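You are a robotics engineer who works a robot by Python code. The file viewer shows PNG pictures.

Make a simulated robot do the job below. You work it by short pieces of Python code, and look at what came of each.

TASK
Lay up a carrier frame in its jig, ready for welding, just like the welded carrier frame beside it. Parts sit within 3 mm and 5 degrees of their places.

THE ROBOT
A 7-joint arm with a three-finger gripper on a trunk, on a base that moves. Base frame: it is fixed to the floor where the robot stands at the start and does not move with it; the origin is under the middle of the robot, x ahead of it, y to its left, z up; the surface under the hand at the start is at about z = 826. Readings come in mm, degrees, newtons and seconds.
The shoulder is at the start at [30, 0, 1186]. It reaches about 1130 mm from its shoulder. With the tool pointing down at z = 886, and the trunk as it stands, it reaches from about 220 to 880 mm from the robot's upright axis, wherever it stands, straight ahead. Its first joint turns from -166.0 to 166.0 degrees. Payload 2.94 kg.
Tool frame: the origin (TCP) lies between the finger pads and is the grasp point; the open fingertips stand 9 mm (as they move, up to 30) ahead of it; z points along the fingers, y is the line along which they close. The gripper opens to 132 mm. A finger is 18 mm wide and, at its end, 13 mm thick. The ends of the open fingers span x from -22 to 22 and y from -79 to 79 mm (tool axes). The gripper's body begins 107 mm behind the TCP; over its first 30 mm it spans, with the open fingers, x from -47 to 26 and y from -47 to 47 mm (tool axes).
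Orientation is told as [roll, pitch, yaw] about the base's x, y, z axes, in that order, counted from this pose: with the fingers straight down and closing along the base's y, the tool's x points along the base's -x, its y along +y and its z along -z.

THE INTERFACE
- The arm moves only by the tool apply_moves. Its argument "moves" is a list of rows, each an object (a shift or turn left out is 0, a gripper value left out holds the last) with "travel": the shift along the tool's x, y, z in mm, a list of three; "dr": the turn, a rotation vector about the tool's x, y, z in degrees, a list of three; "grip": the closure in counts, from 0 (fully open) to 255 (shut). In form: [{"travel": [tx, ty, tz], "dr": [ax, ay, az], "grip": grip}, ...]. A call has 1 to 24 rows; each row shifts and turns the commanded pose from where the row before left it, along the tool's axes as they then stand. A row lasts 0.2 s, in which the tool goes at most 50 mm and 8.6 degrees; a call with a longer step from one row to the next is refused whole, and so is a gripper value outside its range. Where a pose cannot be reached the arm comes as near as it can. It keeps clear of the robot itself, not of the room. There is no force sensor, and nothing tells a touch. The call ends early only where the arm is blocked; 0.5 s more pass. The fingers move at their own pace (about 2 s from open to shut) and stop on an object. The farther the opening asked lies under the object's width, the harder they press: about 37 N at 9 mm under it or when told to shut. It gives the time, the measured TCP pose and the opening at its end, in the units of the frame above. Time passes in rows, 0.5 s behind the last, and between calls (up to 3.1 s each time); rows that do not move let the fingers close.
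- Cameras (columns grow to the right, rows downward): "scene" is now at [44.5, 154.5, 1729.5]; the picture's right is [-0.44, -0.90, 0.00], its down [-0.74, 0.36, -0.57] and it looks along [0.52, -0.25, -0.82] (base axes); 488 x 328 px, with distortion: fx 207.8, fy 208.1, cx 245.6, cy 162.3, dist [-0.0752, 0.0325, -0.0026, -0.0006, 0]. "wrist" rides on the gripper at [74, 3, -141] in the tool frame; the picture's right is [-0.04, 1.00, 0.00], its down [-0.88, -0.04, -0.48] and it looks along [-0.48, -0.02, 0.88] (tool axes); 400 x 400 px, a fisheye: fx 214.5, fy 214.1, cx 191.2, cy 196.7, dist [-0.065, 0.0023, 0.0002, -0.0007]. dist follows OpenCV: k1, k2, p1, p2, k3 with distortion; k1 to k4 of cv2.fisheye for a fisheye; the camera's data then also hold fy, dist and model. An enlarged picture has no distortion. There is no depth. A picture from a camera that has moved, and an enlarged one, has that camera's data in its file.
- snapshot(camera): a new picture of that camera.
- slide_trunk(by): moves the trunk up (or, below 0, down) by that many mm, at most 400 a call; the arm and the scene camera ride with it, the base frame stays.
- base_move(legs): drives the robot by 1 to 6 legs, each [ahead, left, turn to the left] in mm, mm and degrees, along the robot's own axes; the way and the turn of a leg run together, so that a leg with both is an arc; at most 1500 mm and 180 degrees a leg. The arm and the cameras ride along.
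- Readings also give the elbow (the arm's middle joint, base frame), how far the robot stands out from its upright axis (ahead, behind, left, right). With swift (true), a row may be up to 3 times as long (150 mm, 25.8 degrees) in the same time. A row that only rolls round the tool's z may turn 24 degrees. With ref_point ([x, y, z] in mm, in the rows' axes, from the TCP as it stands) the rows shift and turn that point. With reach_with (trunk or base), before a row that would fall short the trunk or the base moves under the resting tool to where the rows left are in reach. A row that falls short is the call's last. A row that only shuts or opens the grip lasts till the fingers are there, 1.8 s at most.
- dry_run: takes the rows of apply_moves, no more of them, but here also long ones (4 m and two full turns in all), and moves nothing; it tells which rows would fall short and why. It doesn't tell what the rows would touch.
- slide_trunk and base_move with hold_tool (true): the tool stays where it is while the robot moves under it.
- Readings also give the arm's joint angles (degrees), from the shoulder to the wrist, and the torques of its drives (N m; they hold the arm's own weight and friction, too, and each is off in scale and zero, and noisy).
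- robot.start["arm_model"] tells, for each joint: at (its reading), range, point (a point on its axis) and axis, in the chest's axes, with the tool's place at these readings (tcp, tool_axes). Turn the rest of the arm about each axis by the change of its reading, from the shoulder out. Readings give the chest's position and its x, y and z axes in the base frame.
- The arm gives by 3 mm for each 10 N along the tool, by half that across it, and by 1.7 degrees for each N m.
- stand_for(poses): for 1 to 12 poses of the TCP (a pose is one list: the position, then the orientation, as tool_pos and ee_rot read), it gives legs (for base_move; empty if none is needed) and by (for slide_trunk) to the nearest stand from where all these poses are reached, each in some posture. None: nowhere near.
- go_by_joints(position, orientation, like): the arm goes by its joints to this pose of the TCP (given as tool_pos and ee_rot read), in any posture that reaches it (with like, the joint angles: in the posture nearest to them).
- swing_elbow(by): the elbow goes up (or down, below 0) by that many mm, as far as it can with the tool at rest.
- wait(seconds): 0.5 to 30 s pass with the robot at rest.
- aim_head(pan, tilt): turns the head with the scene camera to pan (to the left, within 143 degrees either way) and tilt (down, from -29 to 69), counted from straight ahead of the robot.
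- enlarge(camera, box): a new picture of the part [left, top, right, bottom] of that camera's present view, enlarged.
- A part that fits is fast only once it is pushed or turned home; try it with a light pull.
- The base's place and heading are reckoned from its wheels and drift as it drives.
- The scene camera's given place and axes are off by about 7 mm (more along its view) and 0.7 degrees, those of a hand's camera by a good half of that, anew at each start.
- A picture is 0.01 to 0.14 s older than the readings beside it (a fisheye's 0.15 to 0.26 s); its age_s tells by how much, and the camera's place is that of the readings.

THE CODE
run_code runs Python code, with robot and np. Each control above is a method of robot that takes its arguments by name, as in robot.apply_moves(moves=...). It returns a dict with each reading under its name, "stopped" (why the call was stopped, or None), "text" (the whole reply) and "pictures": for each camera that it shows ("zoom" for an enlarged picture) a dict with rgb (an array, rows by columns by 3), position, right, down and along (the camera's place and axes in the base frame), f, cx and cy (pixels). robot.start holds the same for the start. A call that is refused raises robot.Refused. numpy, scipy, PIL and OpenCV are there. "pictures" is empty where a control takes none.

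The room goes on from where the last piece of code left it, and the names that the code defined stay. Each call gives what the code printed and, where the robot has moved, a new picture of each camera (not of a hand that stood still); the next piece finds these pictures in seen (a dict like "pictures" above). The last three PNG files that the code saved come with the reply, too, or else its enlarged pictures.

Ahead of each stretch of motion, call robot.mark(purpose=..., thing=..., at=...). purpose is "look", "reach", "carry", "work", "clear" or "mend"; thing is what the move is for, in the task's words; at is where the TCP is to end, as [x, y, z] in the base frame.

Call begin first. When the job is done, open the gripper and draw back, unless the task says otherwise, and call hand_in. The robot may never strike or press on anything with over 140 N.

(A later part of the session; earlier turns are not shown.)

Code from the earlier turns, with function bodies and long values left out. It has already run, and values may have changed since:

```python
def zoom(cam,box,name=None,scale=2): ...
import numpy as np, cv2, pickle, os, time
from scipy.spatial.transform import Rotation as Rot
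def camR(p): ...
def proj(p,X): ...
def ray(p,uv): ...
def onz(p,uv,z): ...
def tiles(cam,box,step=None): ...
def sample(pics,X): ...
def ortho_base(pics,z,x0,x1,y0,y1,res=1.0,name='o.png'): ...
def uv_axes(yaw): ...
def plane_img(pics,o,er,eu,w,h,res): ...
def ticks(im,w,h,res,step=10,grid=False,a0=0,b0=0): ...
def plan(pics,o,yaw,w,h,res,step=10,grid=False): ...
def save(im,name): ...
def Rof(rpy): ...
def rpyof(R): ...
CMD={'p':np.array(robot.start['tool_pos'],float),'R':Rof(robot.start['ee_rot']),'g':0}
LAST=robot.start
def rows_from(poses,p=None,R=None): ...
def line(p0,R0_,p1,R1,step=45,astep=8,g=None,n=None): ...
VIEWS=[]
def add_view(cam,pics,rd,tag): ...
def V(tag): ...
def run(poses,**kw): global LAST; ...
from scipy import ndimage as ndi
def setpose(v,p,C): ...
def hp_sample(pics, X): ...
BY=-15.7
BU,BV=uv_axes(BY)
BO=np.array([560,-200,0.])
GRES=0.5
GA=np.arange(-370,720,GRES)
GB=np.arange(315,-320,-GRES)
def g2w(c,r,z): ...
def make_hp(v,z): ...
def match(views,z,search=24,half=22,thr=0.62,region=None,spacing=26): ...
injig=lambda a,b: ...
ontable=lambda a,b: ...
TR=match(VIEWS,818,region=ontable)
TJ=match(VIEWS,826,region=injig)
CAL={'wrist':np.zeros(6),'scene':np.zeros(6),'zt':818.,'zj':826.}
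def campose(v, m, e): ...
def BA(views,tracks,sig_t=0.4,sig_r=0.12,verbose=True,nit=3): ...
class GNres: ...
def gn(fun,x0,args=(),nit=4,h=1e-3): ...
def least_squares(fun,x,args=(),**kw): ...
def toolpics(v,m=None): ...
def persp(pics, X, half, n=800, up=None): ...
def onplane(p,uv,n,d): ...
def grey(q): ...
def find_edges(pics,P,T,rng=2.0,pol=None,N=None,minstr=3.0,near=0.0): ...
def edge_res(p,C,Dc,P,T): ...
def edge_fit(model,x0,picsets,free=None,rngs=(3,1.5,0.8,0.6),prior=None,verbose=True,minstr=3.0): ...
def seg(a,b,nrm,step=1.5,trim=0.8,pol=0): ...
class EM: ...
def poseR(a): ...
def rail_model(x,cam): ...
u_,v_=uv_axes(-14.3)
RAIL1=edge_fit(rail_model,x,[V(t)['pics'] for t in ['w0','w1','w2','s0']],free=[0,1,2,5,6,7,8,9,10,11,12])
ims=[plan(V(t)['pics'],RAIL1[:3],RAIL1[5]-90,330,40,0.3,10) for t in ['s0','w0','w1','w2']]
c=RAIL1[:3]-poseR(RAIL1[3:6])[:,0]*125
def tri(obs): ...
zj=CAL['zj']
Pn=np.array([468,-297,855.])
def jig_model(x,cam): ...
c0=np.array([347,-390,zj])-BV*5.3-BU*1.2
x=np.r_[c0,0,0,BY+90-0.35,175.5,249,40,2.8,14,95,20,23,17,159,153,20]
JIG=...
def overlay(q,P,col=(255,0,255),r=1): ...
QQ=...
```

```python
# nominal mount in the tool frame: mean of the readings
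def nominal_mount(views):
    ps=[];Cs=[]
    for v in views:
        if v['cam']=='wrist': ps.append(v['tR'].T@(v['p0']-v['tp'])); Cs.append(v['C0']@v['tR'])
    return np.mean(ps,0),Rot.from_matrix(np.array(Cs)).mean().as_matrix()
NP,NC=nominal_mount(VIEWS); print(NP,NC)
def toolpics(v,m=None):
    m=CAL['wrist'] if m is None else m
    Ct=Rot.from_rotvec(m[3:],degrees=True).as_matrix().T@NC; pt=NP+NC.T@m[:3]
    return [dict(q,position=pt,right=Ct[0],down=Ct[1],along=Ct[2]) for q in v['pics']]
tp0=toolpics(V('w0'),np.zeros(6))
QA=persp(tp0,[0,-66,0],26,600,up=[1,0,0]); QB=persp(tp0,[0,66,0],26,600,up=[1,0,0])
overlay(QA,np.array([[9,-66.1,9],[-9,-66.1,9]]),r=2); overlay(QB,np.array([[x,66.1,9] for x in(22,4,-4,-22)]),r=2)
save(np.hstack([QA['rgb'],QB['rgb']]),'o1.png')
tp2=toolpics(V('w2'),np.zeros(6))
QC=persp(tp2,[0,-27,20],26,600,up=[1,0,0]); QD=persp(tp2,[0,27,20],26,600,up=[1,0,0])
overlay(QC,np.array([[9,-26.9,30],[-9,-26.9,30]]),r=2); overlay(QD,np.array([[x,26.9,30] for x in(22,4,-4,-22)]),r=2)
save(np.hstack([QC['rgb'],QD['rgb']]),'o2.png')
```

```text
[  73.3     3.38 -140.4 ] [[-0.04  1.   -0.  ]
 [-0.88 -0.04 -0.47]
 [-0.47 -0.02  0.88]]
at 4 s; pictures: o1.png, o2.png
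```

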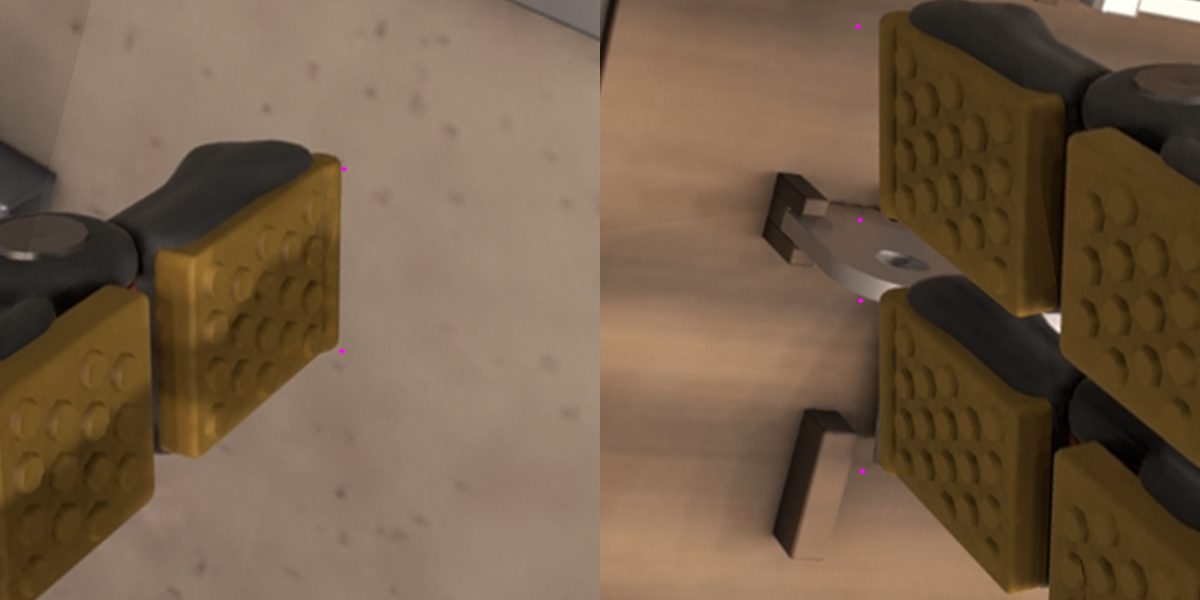

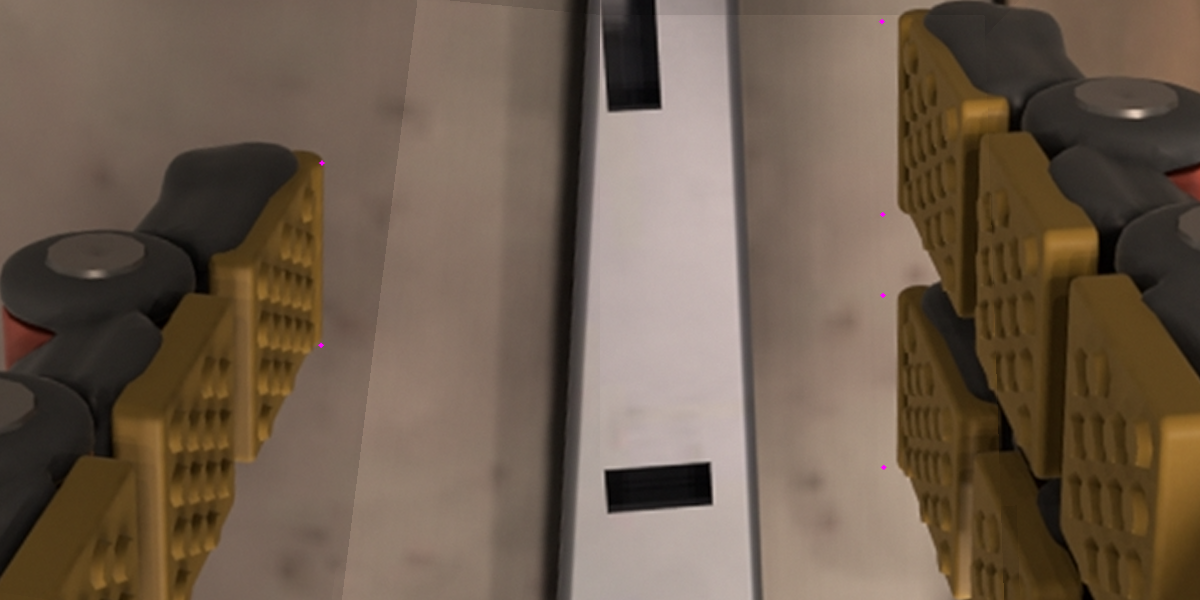

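```python
import inspect
def fuse(v):
    # one tool pose from the tool reading and the camera reading
    if v['cam']!='wrist': return
    if 'p0raw' not in v: v['p0raw']=v['p0'].copy(); v['C0raw']=v['C0'].copy()
    Rc=v['C0raw'].T@NC; R=Rot.from_matrix(np.array([Rc,v['tR']])).mean().as_matrix()
    t=0.5*(v['tp']+v['p0raw']-R@NP); v['fp']=t; v['fR']=R; v['p0']=t+R@NP; v['C0']=NC@R.T
for v in VIEWS: fuse(v)
good=[tr for tr in TR if len(tr['obs'])>=4]
SPREAD=np.sqrt(np.mean(np.sum((np.array([t['X'] for t in good])-np.mean([t['X'] for t in good],0))**2,1)))/0.9958
for tr in good: tr['scale']=True
def BA(views,tracks,sig_t=0.6,sig_r=0.15,verbose=True,nit=3):
    tags=[v['tag'] for v in views]; ti={t:i for i,t in enumerate(tags)}
    I=[];J=[];D=[];W=[];kind=[]
    trs=[tr for tr in tracks if sum(t in ti for t in tr['obs'])>=2]
    for k,tr in enumerate(trs):
        kind.append({818:0,826:1}.get(tr['z'],2))
        for t,d in tr['obs'].items():
            if t in ti: I.append(k);J.append(ti[t]);D.append(d);W.append(tr.get('w',1.))
    sc=np.array([tr.get('scale',False) for tr in trs])
    I=np.array(I);J=np.array(J);D=np.array(D);kind=np.array(kind);W0_=np.array(W);n=len(trs)
    X0=np.array([tr['X'] for tr in trs]); P0=np.array([v['p'] for v in views])
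    dist=np.linalg.norm(X0[I]-P0[J],axis=1); sg=np.sqrt((dist*0.0004)**2+0.08**2)
    x0=np.concatenate([CAL['wrist'],CAL['scene'],[CAL['zt'],CAL['zj']]]+[v.get('e',np.zeros(6)) for v in views])
    def core(x,w):
        PC=[campose(v,x[:6] if v['cam']=='wrist' else x[6:12],x[14+6*i:20+6*i]) for i,v in enumerate(views)]
        P=np.array([a for a,b in PC])[J]; C=np.array([b for a,b in PC])[J]
        d=np.einsum('nij,ni->nj',C,D); M=(np.eye(3)-d[:,:,None]*d[:,None,:]); Mw=M*((w/sg)**2)[:,None,None]
        A=np.zeros((n,3,3)); b=np.zeros((n,3)); np.add.at(A,I,Mw); np.add.at(b,I,np.einsum('nij,nj->ni',Mw,P))
        pl=kind<2; A[pl,2,2]+=1e5; b[pl,2]+=1e5*np.where(kind[pl]==0,x[12],x[13]); A+=np.eye(3)*1e-9
        X=np.linalg.solve(A,b[...,None])[...,0]
        return np.einsum('nij,nj->ni',M,X[I]-P)/sg[:,None],X,PC
    def fun(x,w):
        r,X,_=core(x,w); e=x[14:].reshape(-1,6); Xs=X[sc]; sp=np.sqrt(np.mean(np.sum((Xs-Xs.mean(0))**2,1)))
        return np.concatenate([(r*w[:,None]).ravel(),x[:3]/2.5,x[3:6]/0.35,x[6:9]/5,x[9:12]/0.6,(e[:,:3]/sig_t).ravel(),(e[:,3:]/sig_r).ravel(),[(x[12]-826)/3,(x[13]-826)/50,(sp/SPREAD-1)/0.0002,(-x[0]-175*np.radians(x[4])-0.7)/0.3,(-x[1]+175*np.radians(x[3])+0.5)/0.4]])
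    w=W0_.copy()*0.5; x=x0
    for it,c in enumerate([4,2,1.5,1.5,1.5][:nit+1]):
        r=np.linalg.norm(core(x,np.maximum(w,1e-3))[0],axis=1); w=0.5*W0_/(1+(r/c)**2)
        s=gn(fun,x,args=(w,),nit=2); x=s.x
    r,X,PC=core(x,w); r=np.linalg.norm(r,axis=1)
    cov=np.linalg.inv(s.jac.T@s.jac); sd=np.sqrt(np.diag(cov))
    CAL['wrist']=x[:6].copy();CAL['scene']=x[6:12].copy();CAL['zt']=x[12];CAL['zj']=x[13]
    for i,v in enumerate(views): v['e']=x[14+6*i:20+6*i].copy(); setpose(v,*PC[i])
    for tr,Xk in zip(trs,X): tr['X']=Xk
    if verbose:
        print('wrist',x[:6],'sd',sd[:6]); print('scene',x[6:12],'sd',sd[6:12]); print('z',x[12:14],sd[12:14])
        for i,v in enumerate(views): print(v['tag'],v['e'],'n',(J==i).sum(),'med res',np.median(r[J==i]).round(2) if (J==i).any() else None)
    return r
r=BA(VIEWS,TR+TJ)
RAIL1[2]=CAL['zt']+25; RAIL1=edge_fit(rail_model,RAIL1,[V(t)['pics'] for t in ['w0','w1','w2','s0']],free=[0,1,2,5,6,7,8,9,10,11,12],rngs=(4,3,1.5,0.8,0.6))
JIG[2]=CAL['zj']; JIG=edge_fit(jig_model,JIG,[V(t)['pics'] for t in ['w0','w1','w2','s0','s2']],free=[0,1,5]+list(range(6,18)),rngs=(3,2,1.2,0.8,0.6))
```

```text
wrist [-1.25  1.46 -0.37  0.26  0.17  0.17] sd [0.46 0.46 1.53 0.09 0.11 0.17]
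scene [ 2.42  9.82 -1.43  0.4   0.35 -0.12] sd [1.84 1.02 1.28 0.09 0.13 0.16]
z [821.98 834.01] [1.4 1.4]
s0 [-0.23  0.33  0.02 -0.03 -0.   -0.01] n 574 med res 0.38
w0 [-0.94 -0.08  0.49 -0.08 -0.09  0.01] n 762 med res 0.25
w1 [ 2.08  0.29 -1.21  0.02  0.33  0.03] n 467 med res 0.41
s1 [ 0.31 -0.31 -0.18  0.   -0.01 -0.  ] n 600 med res 0.26
w2 [-1.01 -0.24  0.95  0.08 -0.11 -0.05] n 272 med res 0.34
s2 [-0.2  -0.    0.09 -0.01 -0.   -0.  ] n 602 med res 0.27
fit [ 729.57 -234.65  846.92    0.      0.     75.89  249.96   18.69  119.93   13.02    6.01   21.02    6.03] sd [0.02 0.02 0.04 0.01 0.05 0.03 0.05 0.06 0.04 0.08 0.05] ['133/134:0.07', '120/134:0.09', '134/134:0.04', '134/134:0.21']
fit [ 342.62 -395.89  834.01    0.      0.     73.84  174.84  250.11   39.15    2.9    13.84   94.92   20.03   23.02   15.87  160.38  153.26   20.03] sd [0.01 0.02 0.01 0.03 0.08 0.07 0.03 0.03 0.02 0.04 0.02 0.02 0.03 0.04 0.07] ['294/296:0.05', '175/296:0.07', '74/296:0.05', '168/296:0.10', '150/296:0.10']
at 4 s; pictures: none, as the robot has not moved
```

```python
def mount():
    m=CAL['wrist']; return NP+NC.T@m[:3], Rot.from_rotvec(m[3:],degrees=True).as_matrix().T@NC
def true_tool(v):
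    pt,Ct=mount(); R=v['C'].T@Ct; return v['p']-R@pt,R
for t in ['w0','w1','w2']:
    p,R=true_tool(V(t)); print(t,p,rpyof(R),'read',V(t)['tp'],rpyof(V(t)['tR']),'fused',V(t)['fp'],rpyof(V(t)['fR']))
def G(op): return int(np.clip(round(255*(1-op/132.0)),0,255))
p,R=true_tool(V('w2')); dp=p-CMD['p']
tgt=np.array([RAIL1[0],RAIL1[1],CAL['zt']+35])-dp; print(tgt,dp)
Rg=Rof([0,0,RAIL1[5]-(rpyof(R)[2]-75.5)])
robot.mark(purpose='reach',thing='first rail',at=[float(a) for a in tgt])
ps=line(CMD['p'],CMD['R'],tgt+[0,0,32],Rg,step=45)+line(tgt+[0,0,32],Rg,tgt,Rg,step=20)
r=run(ps+[(tgt,Rg,255)])
def look(tag,box=(100,0,290,320),r=None):
    r=LAST if r is None else r
    v=add_view('wrist',tiles('wrist',list(box)),r,tag); fuse(v); v['cmd']=(CMD['p'].copy(),CMD['R'].copy())
    setpose(v,*campose(v,CAL['wrist'],np.zeros(6))); return v
v=look('w3',(0,0,400,320))
q=persp(toolpics(v),[0,0,10],60,900); save(q['rgb'],'o1.png')
```

```text
w0 [ 413.76 -292.77 1091.39] [-0.11 -0.09 -0.01] read [ 415.1 -293.  1091. ] [-0.1  0.  -0.1] fused [ 414.7 -292.7 1090.9] [-0.03 -0.   -0.02]
w1 [ 591.09 -257.35 1027.78] [ 0.47  0.24 37.99] read [ 588.6 -257.7 1029.2] [ 0.3  0.  38. ] fused [ 589.01 -257.64 1029.  ] [ 0.25 -0.01 37.95]
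w2 [ 736.1  -229.42  930.75] [-0.21 -0.09 75.52] read [ 737.  -229.2  929.5] [-0.1  0.  75.6] fused [ 737.11 -229.18  929.8 ] [-0.12  0.01 75.57]
[ 730.48 -235.23  856.24] [-0.9   0.58  0.75]
t 7.0 pos [729.4, -233.4, 857.1] rot [0.2, -0.1, 76.1] open 24.8 | cmd [ 730.48 -235.23  856.24] [ 0.    0.   75.87] d [-1.08  1.83  0.86] tq [0.11, -40.21, -23.52, -9.33, 0.02, 0.36, 0.19] j [18.5, 49.2, 20.1, 62.0, 0.2, 48.5, -94.6] chest [7.9, -1.7, 1185.4]
at 7 s; pictures: scene, wrist, o1.png
```

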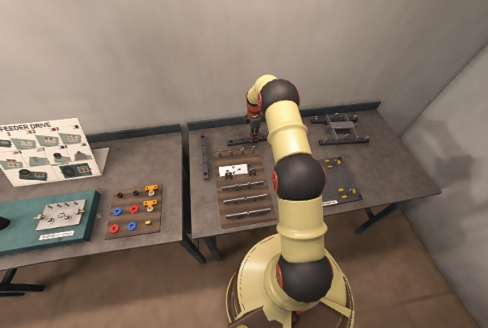

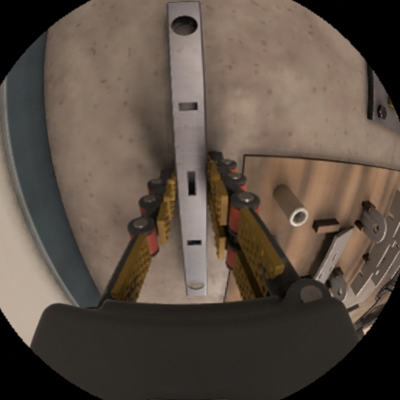

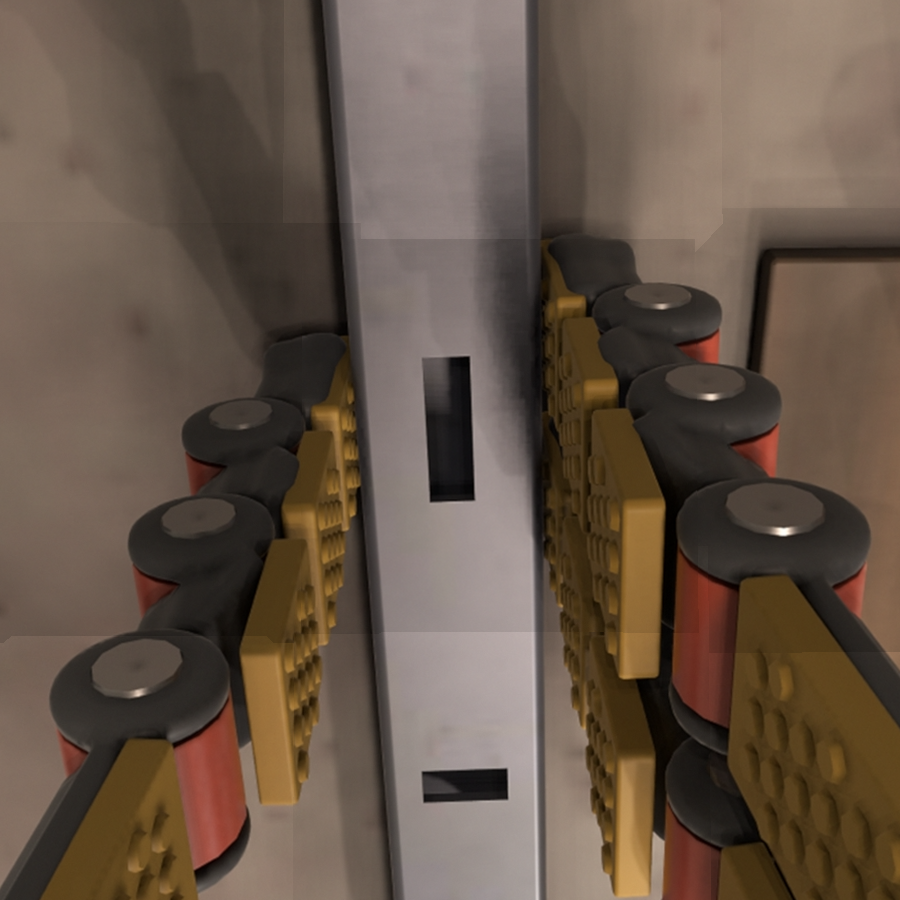

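```python
MAP=[]
def build_map(tracks,tags):
    out=[]
    for zk,z in((818,CAL['zt']),(826,CAL['zj'])):
        H={t:make_hp(V(t),z) for t in tags}
        for tr in tracks:
            if tr['z']!=zk: continue
            errs=[np.linalg.norm(np.cross(V(t)['C'].T@d,tr['X']-V(t)['p'])) for t,d in tr['obs'].items()]
            c=[t for t in tr['obs'] if t in tags]
            if not c or np.median(errs)>0.35: continue
            t=min(c,key=lambda t:np.linalg.norm(V(t)['p']-tr['X'])**2/abs(V(t)['p'][2]-z))
            a=(tr['X']-BO)@(-BV); b=(tr['X']-BO)@BU; cc=int(round((a-GA[0])/GRES)); rr=int(round((GB[0]-b)/GRES))
            T=H[t][0][rr-22:rr+23,cc-22:cc+23]
            if T.shape==(45,45): out.append({'X':g2w(cc,rr,z),'T':T.copy(),'zk':zk,'c':cc,'r':rr})
    return out
MAP=build_map(TR+TJ,['w0','w1','w2','s0','s1','s2']); print(len(MAP))
def pnp(v,X,D,sg,prior=(5,1),verbose=True):
    p0,C0=v['p'].copy(),v['C'].copy()
    def pose(e): return p0+e[:3],C0@Rot.from_rotvec(e[3:],degrees=True).as_matrix().T
    def res(e):
        p,C=pose(e); return np.cross(D@C,X-p)/sg[:,None]
    e=np.zeros(6)
    for c in(20,8,4,2,1.5,1.5):
        w=1/(1+(np.linalg.norm(res(e),axis=1)/c)**2)
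        s=gn(lambda e:np.r_[(res(e)*w[:,None]).ravel(),e[:3]/prior[0],e[3:]/prior[1]],e,nit=2); e=s.x
    r=np.linalg.norm(res(e),axis=1); setpose(v,*pose(e))
    if verbose: print('pnp n',len(X),'inl',(r<2).sum(),'med',np.median(r*sg).round(2),'e',e,'sd',np.sqrt(np.diag(np.linalg.inv(s.jac.T@s.jac))))
def localize(v,search=14,thr=0.62,rad=380,passes=1):
  for _ in range(passes):
    X=[];D=[]
    for zk,z in((818,CAL['zt']),(826,CAL['zj'])):
        fs=[f for f in MAP if f['zk']==zk and np.linalg.norm((f['X']-v['p'])[:2])<(rad if v['cam']=='wrist' else 2000)]
        if not fs: continue
        mg=22+search+30
        c0=max(0,min(f['c'] for f in fs)-mg); c1=max(f['c'] for f in fs)+mg; r0=max(0,min(f['r'] for f in fs)-mg); r1=max(f['r'] for f in fs)+mg
        Xg=BO+GA[None,c0:c1,None]*(-BV)+GB[r0:r1,None,None]*BU+np.array([0,0,z])
        g,m=hp_sample(v['pics'],Xg); g=cv2.GaussianBlur(g,(0,0),1.2)-cv2.GaussianBlur(g,(0,0),7)
        ok=(ndi.minimum_filter(m.astype(np.uint8),45)>0)&(ndi.maximum_filter(np.abs(g),45)<0.2)
        for f in fs:
            r,c=f['r']-r0,f['c']-c0; k=22+search
            if min(r,c)<k or r+k>=g.shape[0] or c+k>=g.shape[1] or not m[r,c]: continue
            R=cv2.matchTemplate(g[r-k:r+k+1,c-k:c+k+1],f['T'],cv2.TM_CCOEFF_NORMED); y,x=np.unravel_index(R.argmax(),R.shape)
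            if R[y,x]<thr or min(y,x)==0 or max(y,x)==2*search or not ok[r+y-search,c+x-search]: continue
            dx=0.5*(R[y,x-1]-R[y,x+1])/(R[y,x-1]-2*R[y,x]+R[y,x+1]); dy=0.5*(R[y-1,x]-R[y+1,x])/(R[y-1,x]-2*R[y,x]+R[y+1,x])
            d=v['C']@(g2w(f['c']+x-search+dx,f['r']+y-search+dy,z)-v['p']); X.append(f['X']); D.append(d/np.linalg.norm(d))
    if len(X)<6: print('too few',len(X)); return
    X=np.array(X);D=np.array(D); v['fX']=X; v['fD']=D
    pnp(v,X,D,np.sqrt(0.15**2+(np.linalg.norm(X-v['p'],axis=1)*0.0004)**2))
  if v['cam']=='wrist': report(v)
def report(v):
    p,R=true_tool(v); cp,cR=v['cmd']
    print(v['tag'],'true',p,rpyof(R),'| true-cmd',p-cp,Rot.from_matrix(R@cR.T).as_rotvec(degrees=True),'| true-read',p-v['fp'],Rot.from_matrix(R@v['fR'].T).as_rotvec(degrees=True))
t0=time.time(); localize(v); print(time.time()-t0)
RD=np.array([250,18.7,120,13,6,21,6.])
def fit_held(model,x0,v,free=range(6),**kw):
    return edge_fit(model,x0,[toolpics(v)],free=list(free),**kw)
HR=fit_held(rail_model,np.r_[0,0,10,180,0,0,RD],v,rngs=(4,2,1,0.6,0.5))
xw=edge_fit(rail_model,RAIL1,[v['pics']],free=range(6),rngs=(3,2,1,0.6,0.5))
```

```text
914
pnp n 143 inl 135 med 0.09 e [-1.7   0.84  0.62  0.06 -0.08 -0.07] sd [0.09 0.11 0.04 0.03 0.02 0.01]
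w3 true [ 728.82 -232.06  857.31] [ 0.06 -0.22 76.02] | true-cmd [-1.65  3.18  1.07] [0.23 0.01 0.15] | true-read [-1.42  0.98  0.72] [ 0.06 -0.08 -0.07]
3.9618349075317383
fit [  2.55   0.02  10.41 180.03   0.23   0.22 250.    18.7  120.    13.     6.    21.     6.  ] sd [0.02 0.02 0.04 0.4  0.03 0.01] ['134/134:0.05']
fit [ 728.18 -234.49  846.92    0.02    0.02   75.8   249.96   18.69  119.93   13.02    6.01   21.02    6.03] sd [0.02 0.02 0.04 0.4  0.03 0.01] ['134/134:0.04']
at 7 s; pictures: none, as the robot has not moved
```

```python
def path(wps,R1=None,g=None,vmax=46,v0=14,v1=10,acc=14,rad=40,rot=(0.0,1.0),gat=0.0,p0=None,Ra=None):
    """flowing path through waypoints with rounded corners; the hand turns between the fractions rot of the way"""
    p0=CMD['p'] if p0 is None else p0; Ra=CMD['R'] if Ra is None else Ra; R1=Ra if R1 is None else R1
    W=[np.array(p0,float)]+[np.array(w,float) for w in wps]; pts=[W[0]]
    rads=np.broadcast_to(rad,(max(1,len(W)-2),))
    for i in range(1,len(W)-1):
        a=W[i]-W[i-1]; b=W[i+1]-W[i]; la=np.linalg.norm(a); lb=np.linalg.norm(b)
        ra=min(rads[i-1],la*(0.8 if i==1 else 0.5)); rb=min(rads[i-1],lb*(0.8 if i==len(W)-2 else 0.5))
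        A=W[i]-a/la*ra; B=W[i]+b/lb*rb
        for t in np.linspace(0,1,12): pts.append((1-t)**2*A+2*t*(1-t)*W[i]+t*t*B)
    pts.append(W[-1]); pts=np.array(pts); s=np.r_[0,np.cumsum(np.linalg.norm(np.diff(pts,axis=0),axis=1))]; L=s[-1]
    rv=Rot.from_matrix(Ra.T@R1).as_rotvec(); ang=np.degrees(np.linalg.norm(rv))
    if rot[1]>1: rot=(rot[0]/L,rot[1]/L) if rot[0]>=0 else rot
    for n in range(1,200):
        st=np.array([min(vmax,v0+acc*i,v1+acc*(n-1-i)) for i in range(n)],float)
        if st.sum()<L-1e-6: continue
        ss=np.cumsum(st)*L/st.sum(); fr=np.clip((ss/max(L,1e-9)-rot[0])/(rot[1]-rot[0]),0,1)
        if ang*np.diff(np.r_[0,fr]).max()<=8.3: break
    out=[]
    for a,f in zip(ss,fr):
        out.append((np.array([np.interp(a,s,pts[:,k]) for k in range(3)]),Ra@Rot.from_rotvec(rv*f).as_matrix(),g if a>=gat*L else None))
    return out
def jigframe(J=None):
    J=JIG if J is None else J; return J[:3].copy(),poseR(J[3:6])
JO,JR=jigframe()
def J2W(x): return JO+JR@np.asarray(x,float)      # jig axes: x along the rails (to the left), y toward the robot, z up
def tool_for(held,Pw,Rw):
    """tool pose that puts the held part (pose in the tool frame) at the world pose"""
    Rt=Rw@poseR(held[3:6]).T; return Pw-Rt@held[:3],Rt
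def flip(R): return R@np.diag([-1.,-1,1])
HR[3]=180
Pt,Rt=tool_for(HR,J2W([0,-87.45,25]),flip(JR)); print(Pt,rpyof(Rt))
robot.mark(purpose='carry',thing='first rail',at=[float(a) for a in Pt])
hov=Pt+[0,0,50]
ps=path([CMD['p']+[0,0,100],hov+[0,0,35],hov],Rt,rad=[50,45],rot=(0.15,0.9)); print(len(ps))
r=run(ps)
v=look('w4',(0,0,400,320)); localize(v)
HR=fit_held(rail_model,HR,v,rngs=(3,2,1,0.6,0.5))
```

```text
[ 427.32 -417.82  869.43] [-0.   -0.23 74.06]
13
t 10.1 pos [423.9, -418.1, 920.4] rot [0.3, -0.3, 73.9] open 0.0 | cmd [ 427.32 -417.82  919.43] [-0.   -0.23 74.06] d [-3.42 -0.28  0.97] tq [-0.02, -29.02, -20.18, -7.11, -0.12, 0.0, 0.18] j [46.8, 22.2, 30.4, 90.2, 0.3, 37.2, -121.0] chest [3.8, -3.8, 1184.9]
pnp n 316 inl 305 med 0.1 e [-1.37  1.34  1.79  0.13 -0.21  0.05] sd [0.05 0.07 0.04 0.02 0.01 0.  ]
w4 true [ 423.62 -415.69  921.55] [ 0.03 -0.45 73.99] | true-cmd [-3.7   2.13  2.12] [ 0.22 -0.04 -0.06] | true-read [-0.9   1.67  2.03] [ 0.13 -0.21  0.05]
fit [  4.74  -2.18  11.27 161.68  -0.63  -0.01 250.    18.7  120.    13.     6.    21.     6.  ] sd [0.08 0.05 0.16 1.41 0.09 0.05] ['20/134:0.08']
at 10 s; pictures: scene, wrist, 274_zoom.png, 275_zoom.png, 276_zoom.png
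```

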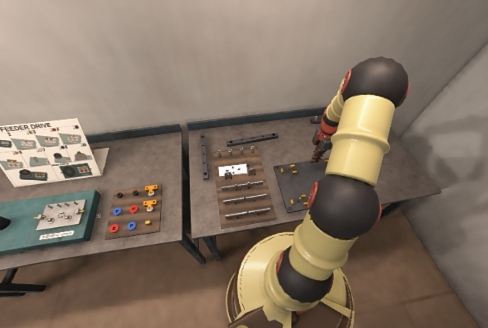

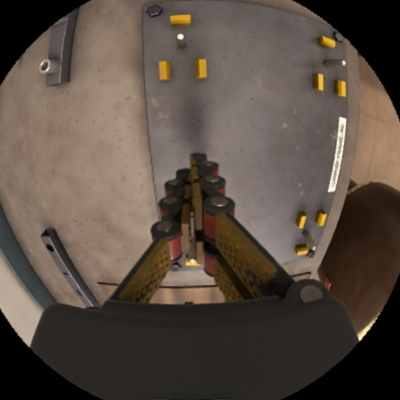

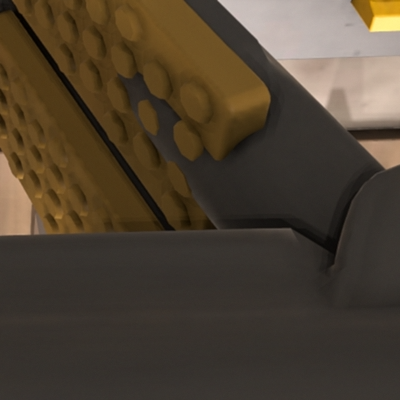

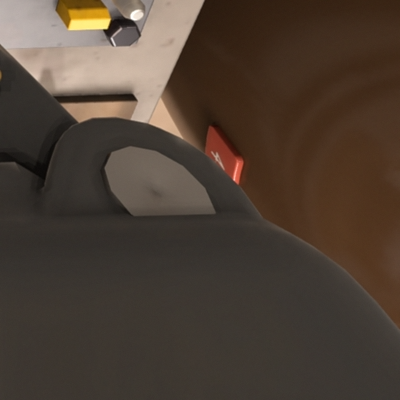

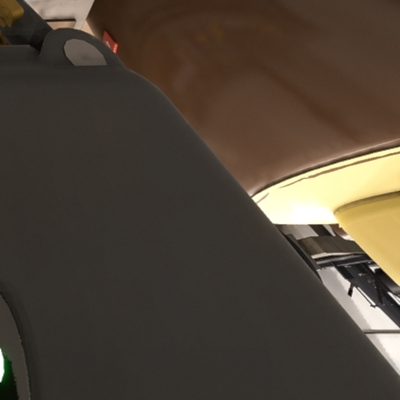

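```python
print(r['text'])
s=add_view('scene',tiles('scene',[180,110,380,240]),r,'s4'); setpose(s,*campose(s,CAL['scene'],np.zeros(6))); localize(s)
save(np.vstack([plan(V(t)['pics'],[729.6,-234.6,846.9],-14.1,400,130,0.36,20) for t in ['s0','s4','w4']]),'o1.png')
tp=toolpics(V('w4')); q=persp(tp,[0,0,10],40,900); save(q['rgb'],'o2.png')
tp=toolpics(V('w3')); q=persp(tp,[5,0,20],25,900); save(q['rgb'],'o3.png')
```

```text
time_s: 10.1
tool_pos: [423.9, -418.1, 920.4]
ee_rot: [0.3, -0.3, 73.9]
opening: 0.0
joint angles: [46.8, 22.2, 30.4, 90.2, 0.3, 37.2, -121.0]
joint torques: [-0.02, -29.02, -20.18, -7.11, -0.12, 0.0, 0.18]
elbow: [226.8, -207.8, 1497.5]
joints allow a turn about the tool's z of: [290.0, -50.0]
trunk travel left (down, up): [-250.0, 290.0]
robot x, y, heading: [-1.6, 4.4, -0.1]
stands out: [491.0, 270.0, 270.0, 512.0]
chest position: [3.8, -3.8, 1184.9]
chest axes: [[1.0, -0.0001, -0.0038], [0.0001, 1.0, 0.0024], [0.0038, -0.0024, 1.0]]
head pan, tilt: [-26.0, 54.8]
pnp n 499 inl 489 med 0.16 e [-0.07  0.32 -0.21 -0.03 -0.01 -0.  ] sd [0.24 0.32 0.25 0.02 0.02 0.01]
at 10 s; pictures: o1.png, o2.png, o3.png
```

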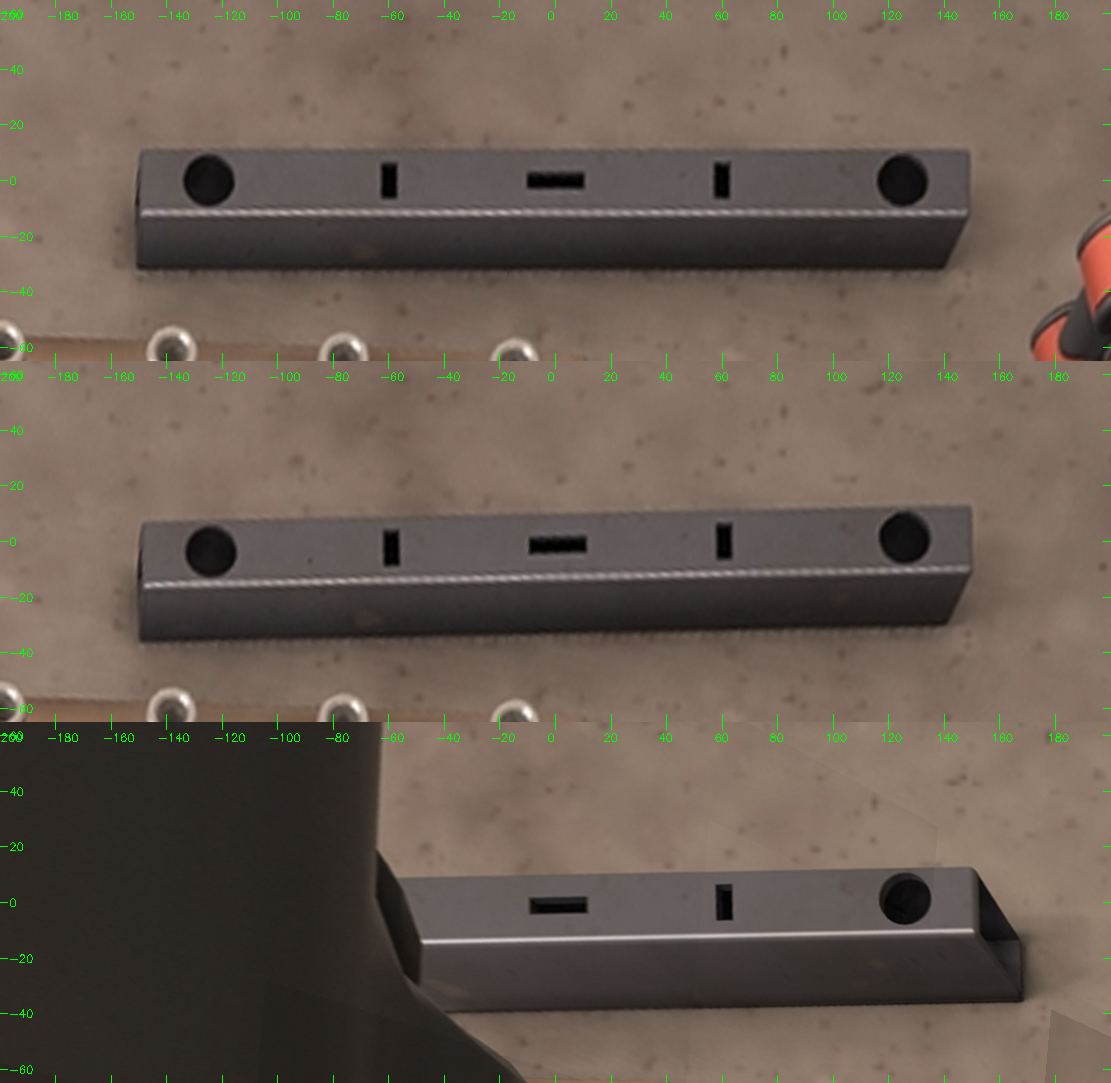

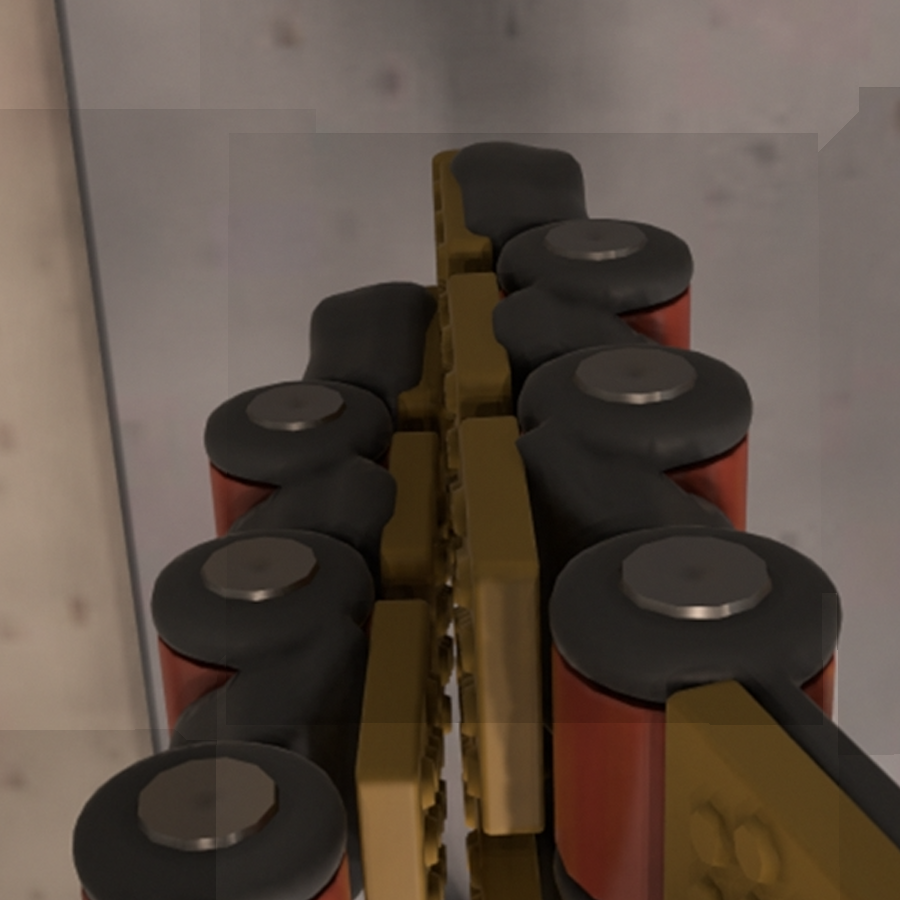

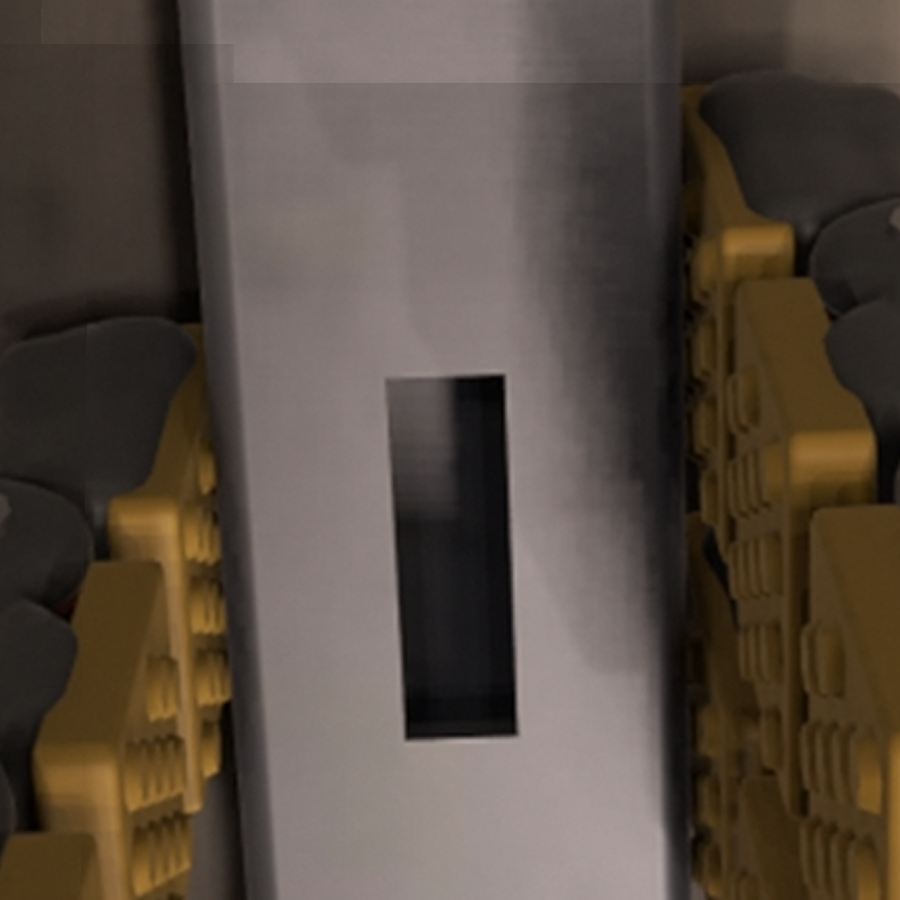

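```python
x=RAIL1.copy(); x[5]+=1.3; x[0]-=1
RAIL1=edge_fit(rail_model,x,[V('s4')['pics'],V('w4')['pics']],free=[0,1,5],rngs=(3,2,1,0.8))
tgt=np.array([RAIL1[0],RAIL1[1],CAL['zt']+33])-np.array([-1.3,2,1])
robot.mark(purpose='mend',thing='first rail',at=[float(a) for a in tgt])
Rg=Rof([0,0,RAIL1[5]])
r=run(path([tgt+[0,0,80],tgt+[0,0,30]],Rg,g=G(50),rad=45))
v=look('w5',(0,0,400,320)); localize(v)
x=edge_fit(rail_model,RAIL1,[v['pics']],free=[0,1,2,5],rngs=(2,1,0.6,0.5))
save(persp(toolpics(v),[0,0,20],50,700)['rgb'],'o1.png')
```

```text
fit [ 728.24 -235.14  846.92    0.      0.     77.06  249.96   18.69  119.93   13.02    6.01   21.02    6.03] sd [0.05 0.04 0.03] ['134/134:0.20', '88/134:0.05']
t 12.7 pos [727.5, -236.3, 886.1] rot [-0.1, -0.2, 77.4] open 50.0 | cmd [ 729.54 -237.14  883.98] [ 0.    0.   77.06] d [-2.04  0.84  2.12] tq [0.03, -38.36, -22.67, -9.55, 0.1, -0.01, 0.14] j [18.9, 46.3, 20.7, 62.4, 0.3, 50.1, -96.4] chest [7.6, -0.6, 1185.5]
pnp n 202 inl 184 med 0.09 e [-1.77  0.28  2.64  0.11  0.02 -0.1 ] sd [0.08 0.07 0.04 0.02 0.02 0.01]
w5 true [ 726.37 -235.58  887.96] [-0.09 -0.31 77.29] | true-cmd [-3.16  1.56  3.97] [ 0.29 -0.16  0.23] | true-read [-1.69  0.5   2.76] [ 0.11  0.02 -0.1 ]
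fit [ 728.21 -235.16  846.93    0.      0.     77.04  249.96   18.69  119.93   13.02    6.01   21.02    6.03] sd [0.02 0.02 0.04 0.01] ['134/134:0.05']
at 13 s; pictures: scene, wrist, o1.png
```

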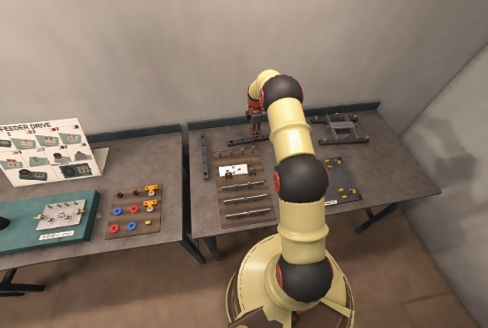

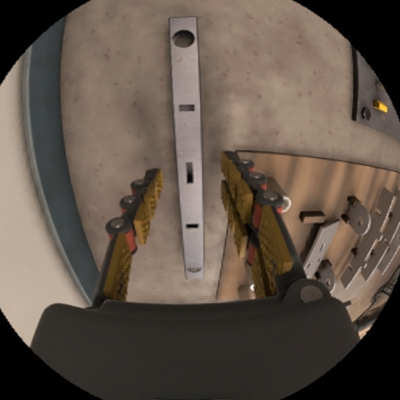

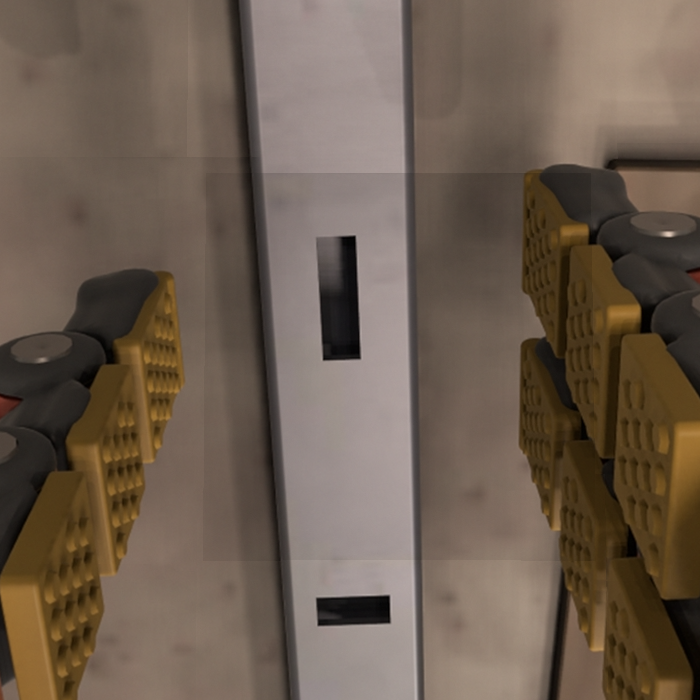

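```python
d=robot.dry_run(moves=[{'travel':[0,0,-1500]}]); print(d)
d=robot.dry_run(moves=[{'travel':[0,-400,0]}]); print(d)
```

```text
{'stopped': None, 'text': 'would fall short: row 1 (row 1: joint 6 at its end (1 is at the shoulder); short by 1011.0 mm and 0.0 degrees; no clear posture reaches the last pose from here; with reach_with the robot looks for a place from which the rows are in reach)', 'would fall short': 'row 1 (row 1: joint 6 at its end (1 is at the shoulder); short by 1011.0 mm and 0.0 degrees; no clear posture reaches the last pose from here; with reach_with the robot looks for a place from which the rows are in reach)', 'pictures': {}}
{'stopped': None, 'text': 'would fall short: row 1 (row 1: the arm is stretched; short by 268.0 mm and 0.0 degrees; no clear posture reaches the last pose from here; it does with the base 450.0 mm ahead and 0.0 to the left; with reach_with the robot looks for a place from which the rows are in reach)', 'would fall short': 'row 1 (row 1: the arm is stretched; short by 268.0 mm and 0.0 degrees; no clear posture reaches the last pose from here; it does with the base 450.0 mm ahead and 0.0 to the left; with reach_with the robot looks for a place from which the rows are in reach)', 'pictures': {}}
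at 13 s; pictures: scene, wrist
```

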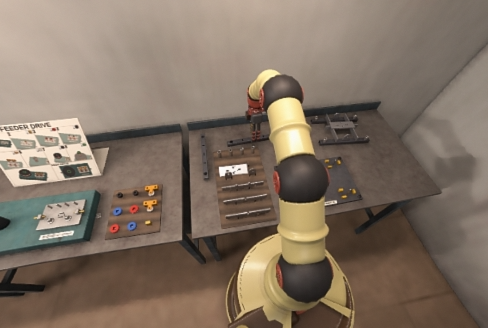

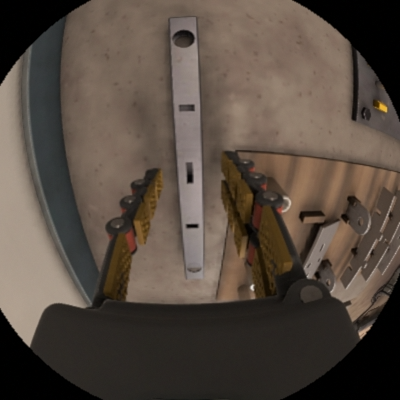

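```python
def rebase(v):
    CMD['p'],CMD['R']=true_tool(v)
rebase(v)
tgt=np.array([x[0],x[1],CAL['zt']+33]); Rg=Rof([0,0,x[5]])
r=run(path([tgt],Rg,v0=14,v1=7)+[(tgt,Rg,255)])
v=look('w6'); localize(v)
HR=fit_held(rail_model,np.r_[0,0,8,180,0,0,RD],v,rngs=(4,2,1,0.6,0.5))
save(persp(toolpics(v),[5,0,20],30,800)['rgb'],'o1.png')
```

```text
t 14.8 pos [728.5, -235.9, 852.6] rot [-0.1, 0.3, 76.9] open 24.8 | cmd [ 728.21 -235.16  854.98] [ 0.    0.   77.04] d [ 0.29 -0.74 -2.38] tq [0.1, -38.99, -23.47, -9.04, 0.15, -0.01, 0.0] j [18.6, 49.1, 21.3, 61.1, -0.2, 48.0, -95.3] chest [7.4, -0.3, 1185.4]
pnp n 81 inl 75 med 0.09 e [-1.44  0.88  0.63  0.08 -0.14 -0.04] sd [0.2  0.16 0.06 0.05 0.06 0.02]
w6 true [ 728.15 -235.04  853.08] [-0.25  0.12 76.88] | true-cmd [-0.06  0.13 -1.9 ] [-0.17 -0.22 -0.16] | true-read [-1.03  1.05  0.77] [ 0.08 -0.14 -0.04]
fit [  0.05  -0.05   6.21 179.72  -0.06   0.03 250.    18.7  120.    13.     6.    21.     6.  ] sd [0.02 0.02 0.04 0.4  0.03 0.01] ['134/134:0.05']
at 15 s; pictures: scene, wrist, o1.png
```

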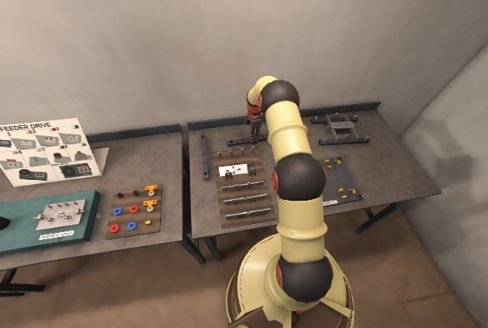

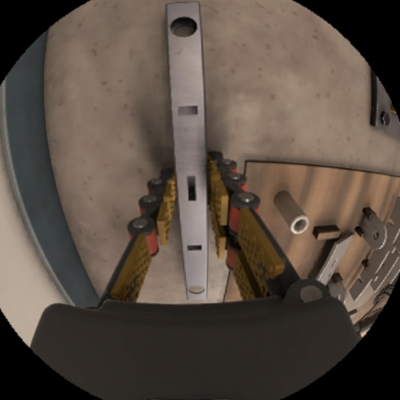

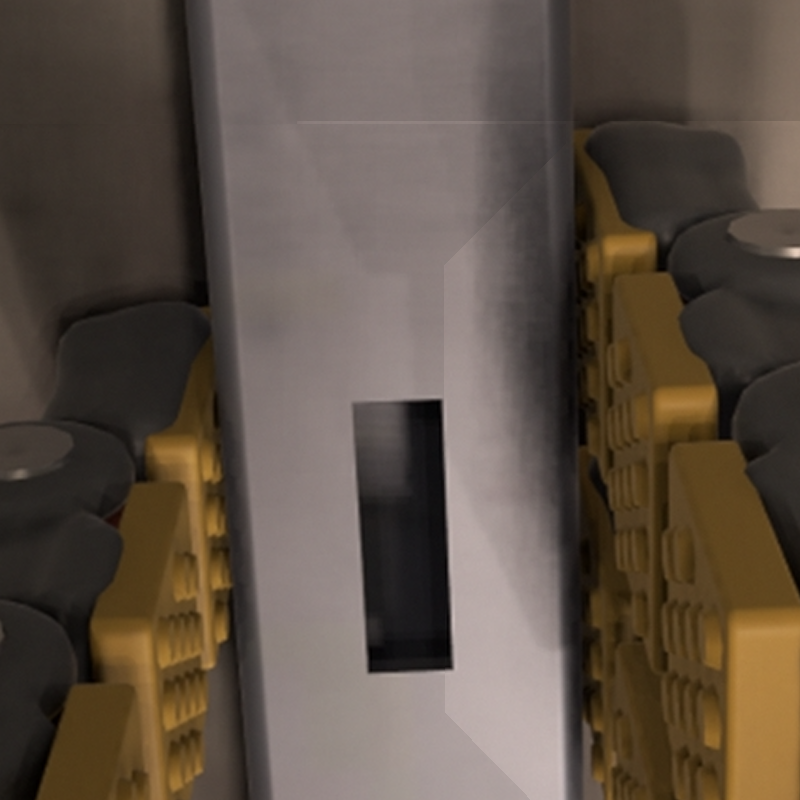

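```python
rebase(v); p=CMD['p'].copy(); R=CMD['R'].copy()
r=run([(p,R,255)]*3+[(p+[0,0,z],R,255) for z in (1,3,5.5,8)])
v=look('w7'); localize(v)
HR=fit_held(rail_model,HR,v,rngs=(6,4,2,1,0.6,0.5))
save(persp(toolpics(v),[5,0,20],30,800)['rgb'],'o1.png')
```

```text
t 16.7 pos [729.7, -235.2, 859.9] rot [-0.1, 0.3, 76.9] open 24.8 | cmd [ 728.15 -235.04  861.08] [-0.25  0.12 76.88] d [ 1.55 -0.16 -1.18] tq [-0.11, -41.4, -25.52, -10.32, 0.13, 0.04, 0.13] j [18.6, 48.2, 21.3, 61.6, -0.2, 48.4, -95.2] chest [8.1, -0.2, 1184.9]
pnp n 83 inl 78 med 0.09 e [-1.77 -0.14 -0.75  0.14 -0.17 -0.11] sd [0.19 0.16 0.06 0.05 0.05 0.02]
w7 true [ 728.6  -235.    859.69] [-0.21  0.13 76.77] | true-cmd [ 0.45  0.04 -1.39] [-0.    0.05 -0.11] | true-read [-1.21  0.18 -0.52] [ 0.14 -0.17 -0.11]
fit [  0.08  -0.07   6.2  179.92  -0.12   0.14 250.    18.7  120.    13.     6.    21.     6.  ] sd [0.02 0.02 0.04 0.42 0.03 0.01] ['132/134:0.05']
at 17 s; pictures: scene, wrist, o1.png
```

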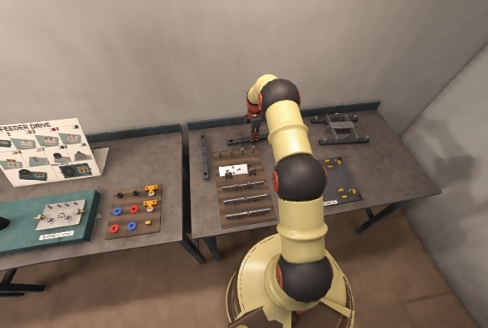

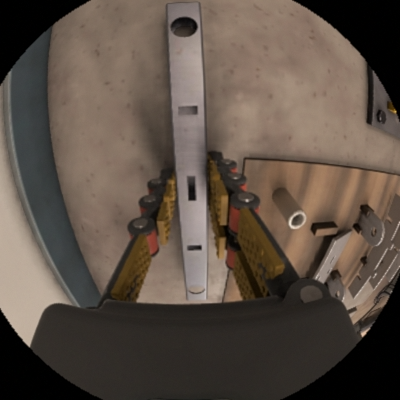

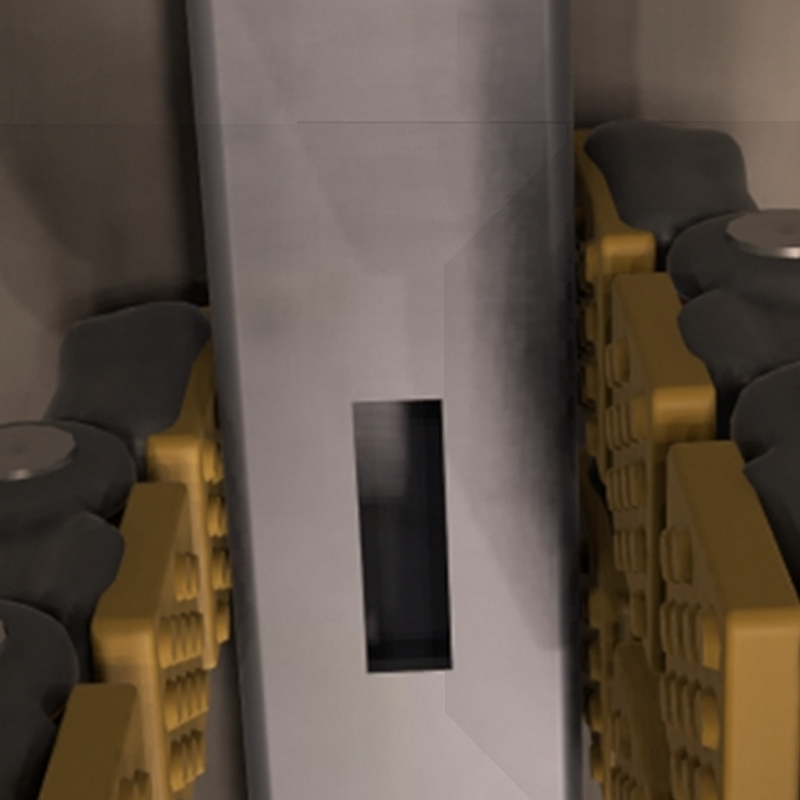

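```python
_rows_from=rows_from
def rows_from(poses,p=None,R=None):
    g=CMD['g']; ps=[]
    for q,Q,gg in poses:
        g=g if gg is None else gg; ps.append((q,Q,g))
    return _rows_from(ps,p,R)
rebase(v); HR[3]=180
Pt,Rt=tool_for(HR,J2W([0,-87.45,25]),flip(JR)); print(Pt,rpyof(Rt))
robot.mark(purpose='carry',thing='first rail',at=[float(a) for a in Pt])
hov=Pt+[0,0,47]
ps=path([CMD['p']+[0,0,90],hov+[0,0,33],hov],Rt,rad=[50,45],rot=(0.15,0.9),v0=6,acc=9,v1=5,vmax=40); print(len(ps))
r=run(ps)
v=look('w8',(0,0,400,320)); localize(v)
HR=fit_held(rail_model,HR,v,rngs=(3,2,1,0.6,0.5))
def in_world(v,held):
    p,R=true_tool(v); return p+R@held[:3],R@poseR(held[3:6])
def in_jig(v,held):
    P,R=in_world(v,held); Rj=JR.T@R
    if Rj[0,0]<-0.7: Rj=flip(Rj)
    return JR.T@(P-JO),Rot.from_matrix(Rj).as_euler('xyz',degrees=True)
print(in_jig(v,HR))
J=edge_fit(jig_model,JIG,[v['pics']],free=range(6),rngs=(1.5,0.8,0.6)); print(J[:6]-JIG[:6])
save(persp(v['pics'],J2W([-125,-87.45,50]),40,700)['rgb'],'o1.png')
```

```text
[ 426.57 -420.12  865.22] [ 0.    0.12 73.98]
16
t 20.4 pos [428.7, -421.4, 915.0] rot [0.2, 0.1, 74.2] open 24.8 | cmd [ 426.57 -420.12  912.22] [ 0.    0.12 73.98] d [ 2.13 -1.28  2.78] tq [-0.08, -31.53, -22.44, -8.75, 0.02, 0.24, 0.15] j [46.7, 22.7, 31.3, 88.6, -0.2, 37.2, -120.8] chest [3.5, -2.7, 1185.4]
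pnp n 270 inl 262 med 0.11 e [-1.41  1.85  0.85  0.06 -0.16 -0.  ] sd [0.06 0.07 0.04 0.02 0.01 0.  ]
w8 true [ 428.1  -420.39  916.34] [ 0.04 -0.04 74.29] | true-cmd [ 1.53 -0.27  4.12] [ 0.16 -0.    0.31] | true-read [-1.01  2.01  0.99] [ 0.06 -0.16 -0.  ]
fit [  0.12  -0.06   6.25 179.75  -0.15   0.15 250.    18.7  120.    13.     6.    21.     6.  ] sd [0.02 0.02 0.04 0.39 0.02 0.01] ['132/134:0.04']
(array([  0.14, -88.99,  76.08]), array([ 0.29, -0.19,  0.29]))
fit [ 342.66 -395.86  834.      0.02   -0.03   73.81  174.84  250.11   39.15    2.9    13.84   94.92   20.03   23.02   15.87  160.38  153.26   20.03] sd [0.02 0.03 0.05 0.03 0.02 0.01] ['213/296:0.06']
[ 0.04  0.03 -0.02  0.02 -0.03 -0.03]
at 20 s; pictures: scene, wrist, o1.png
```

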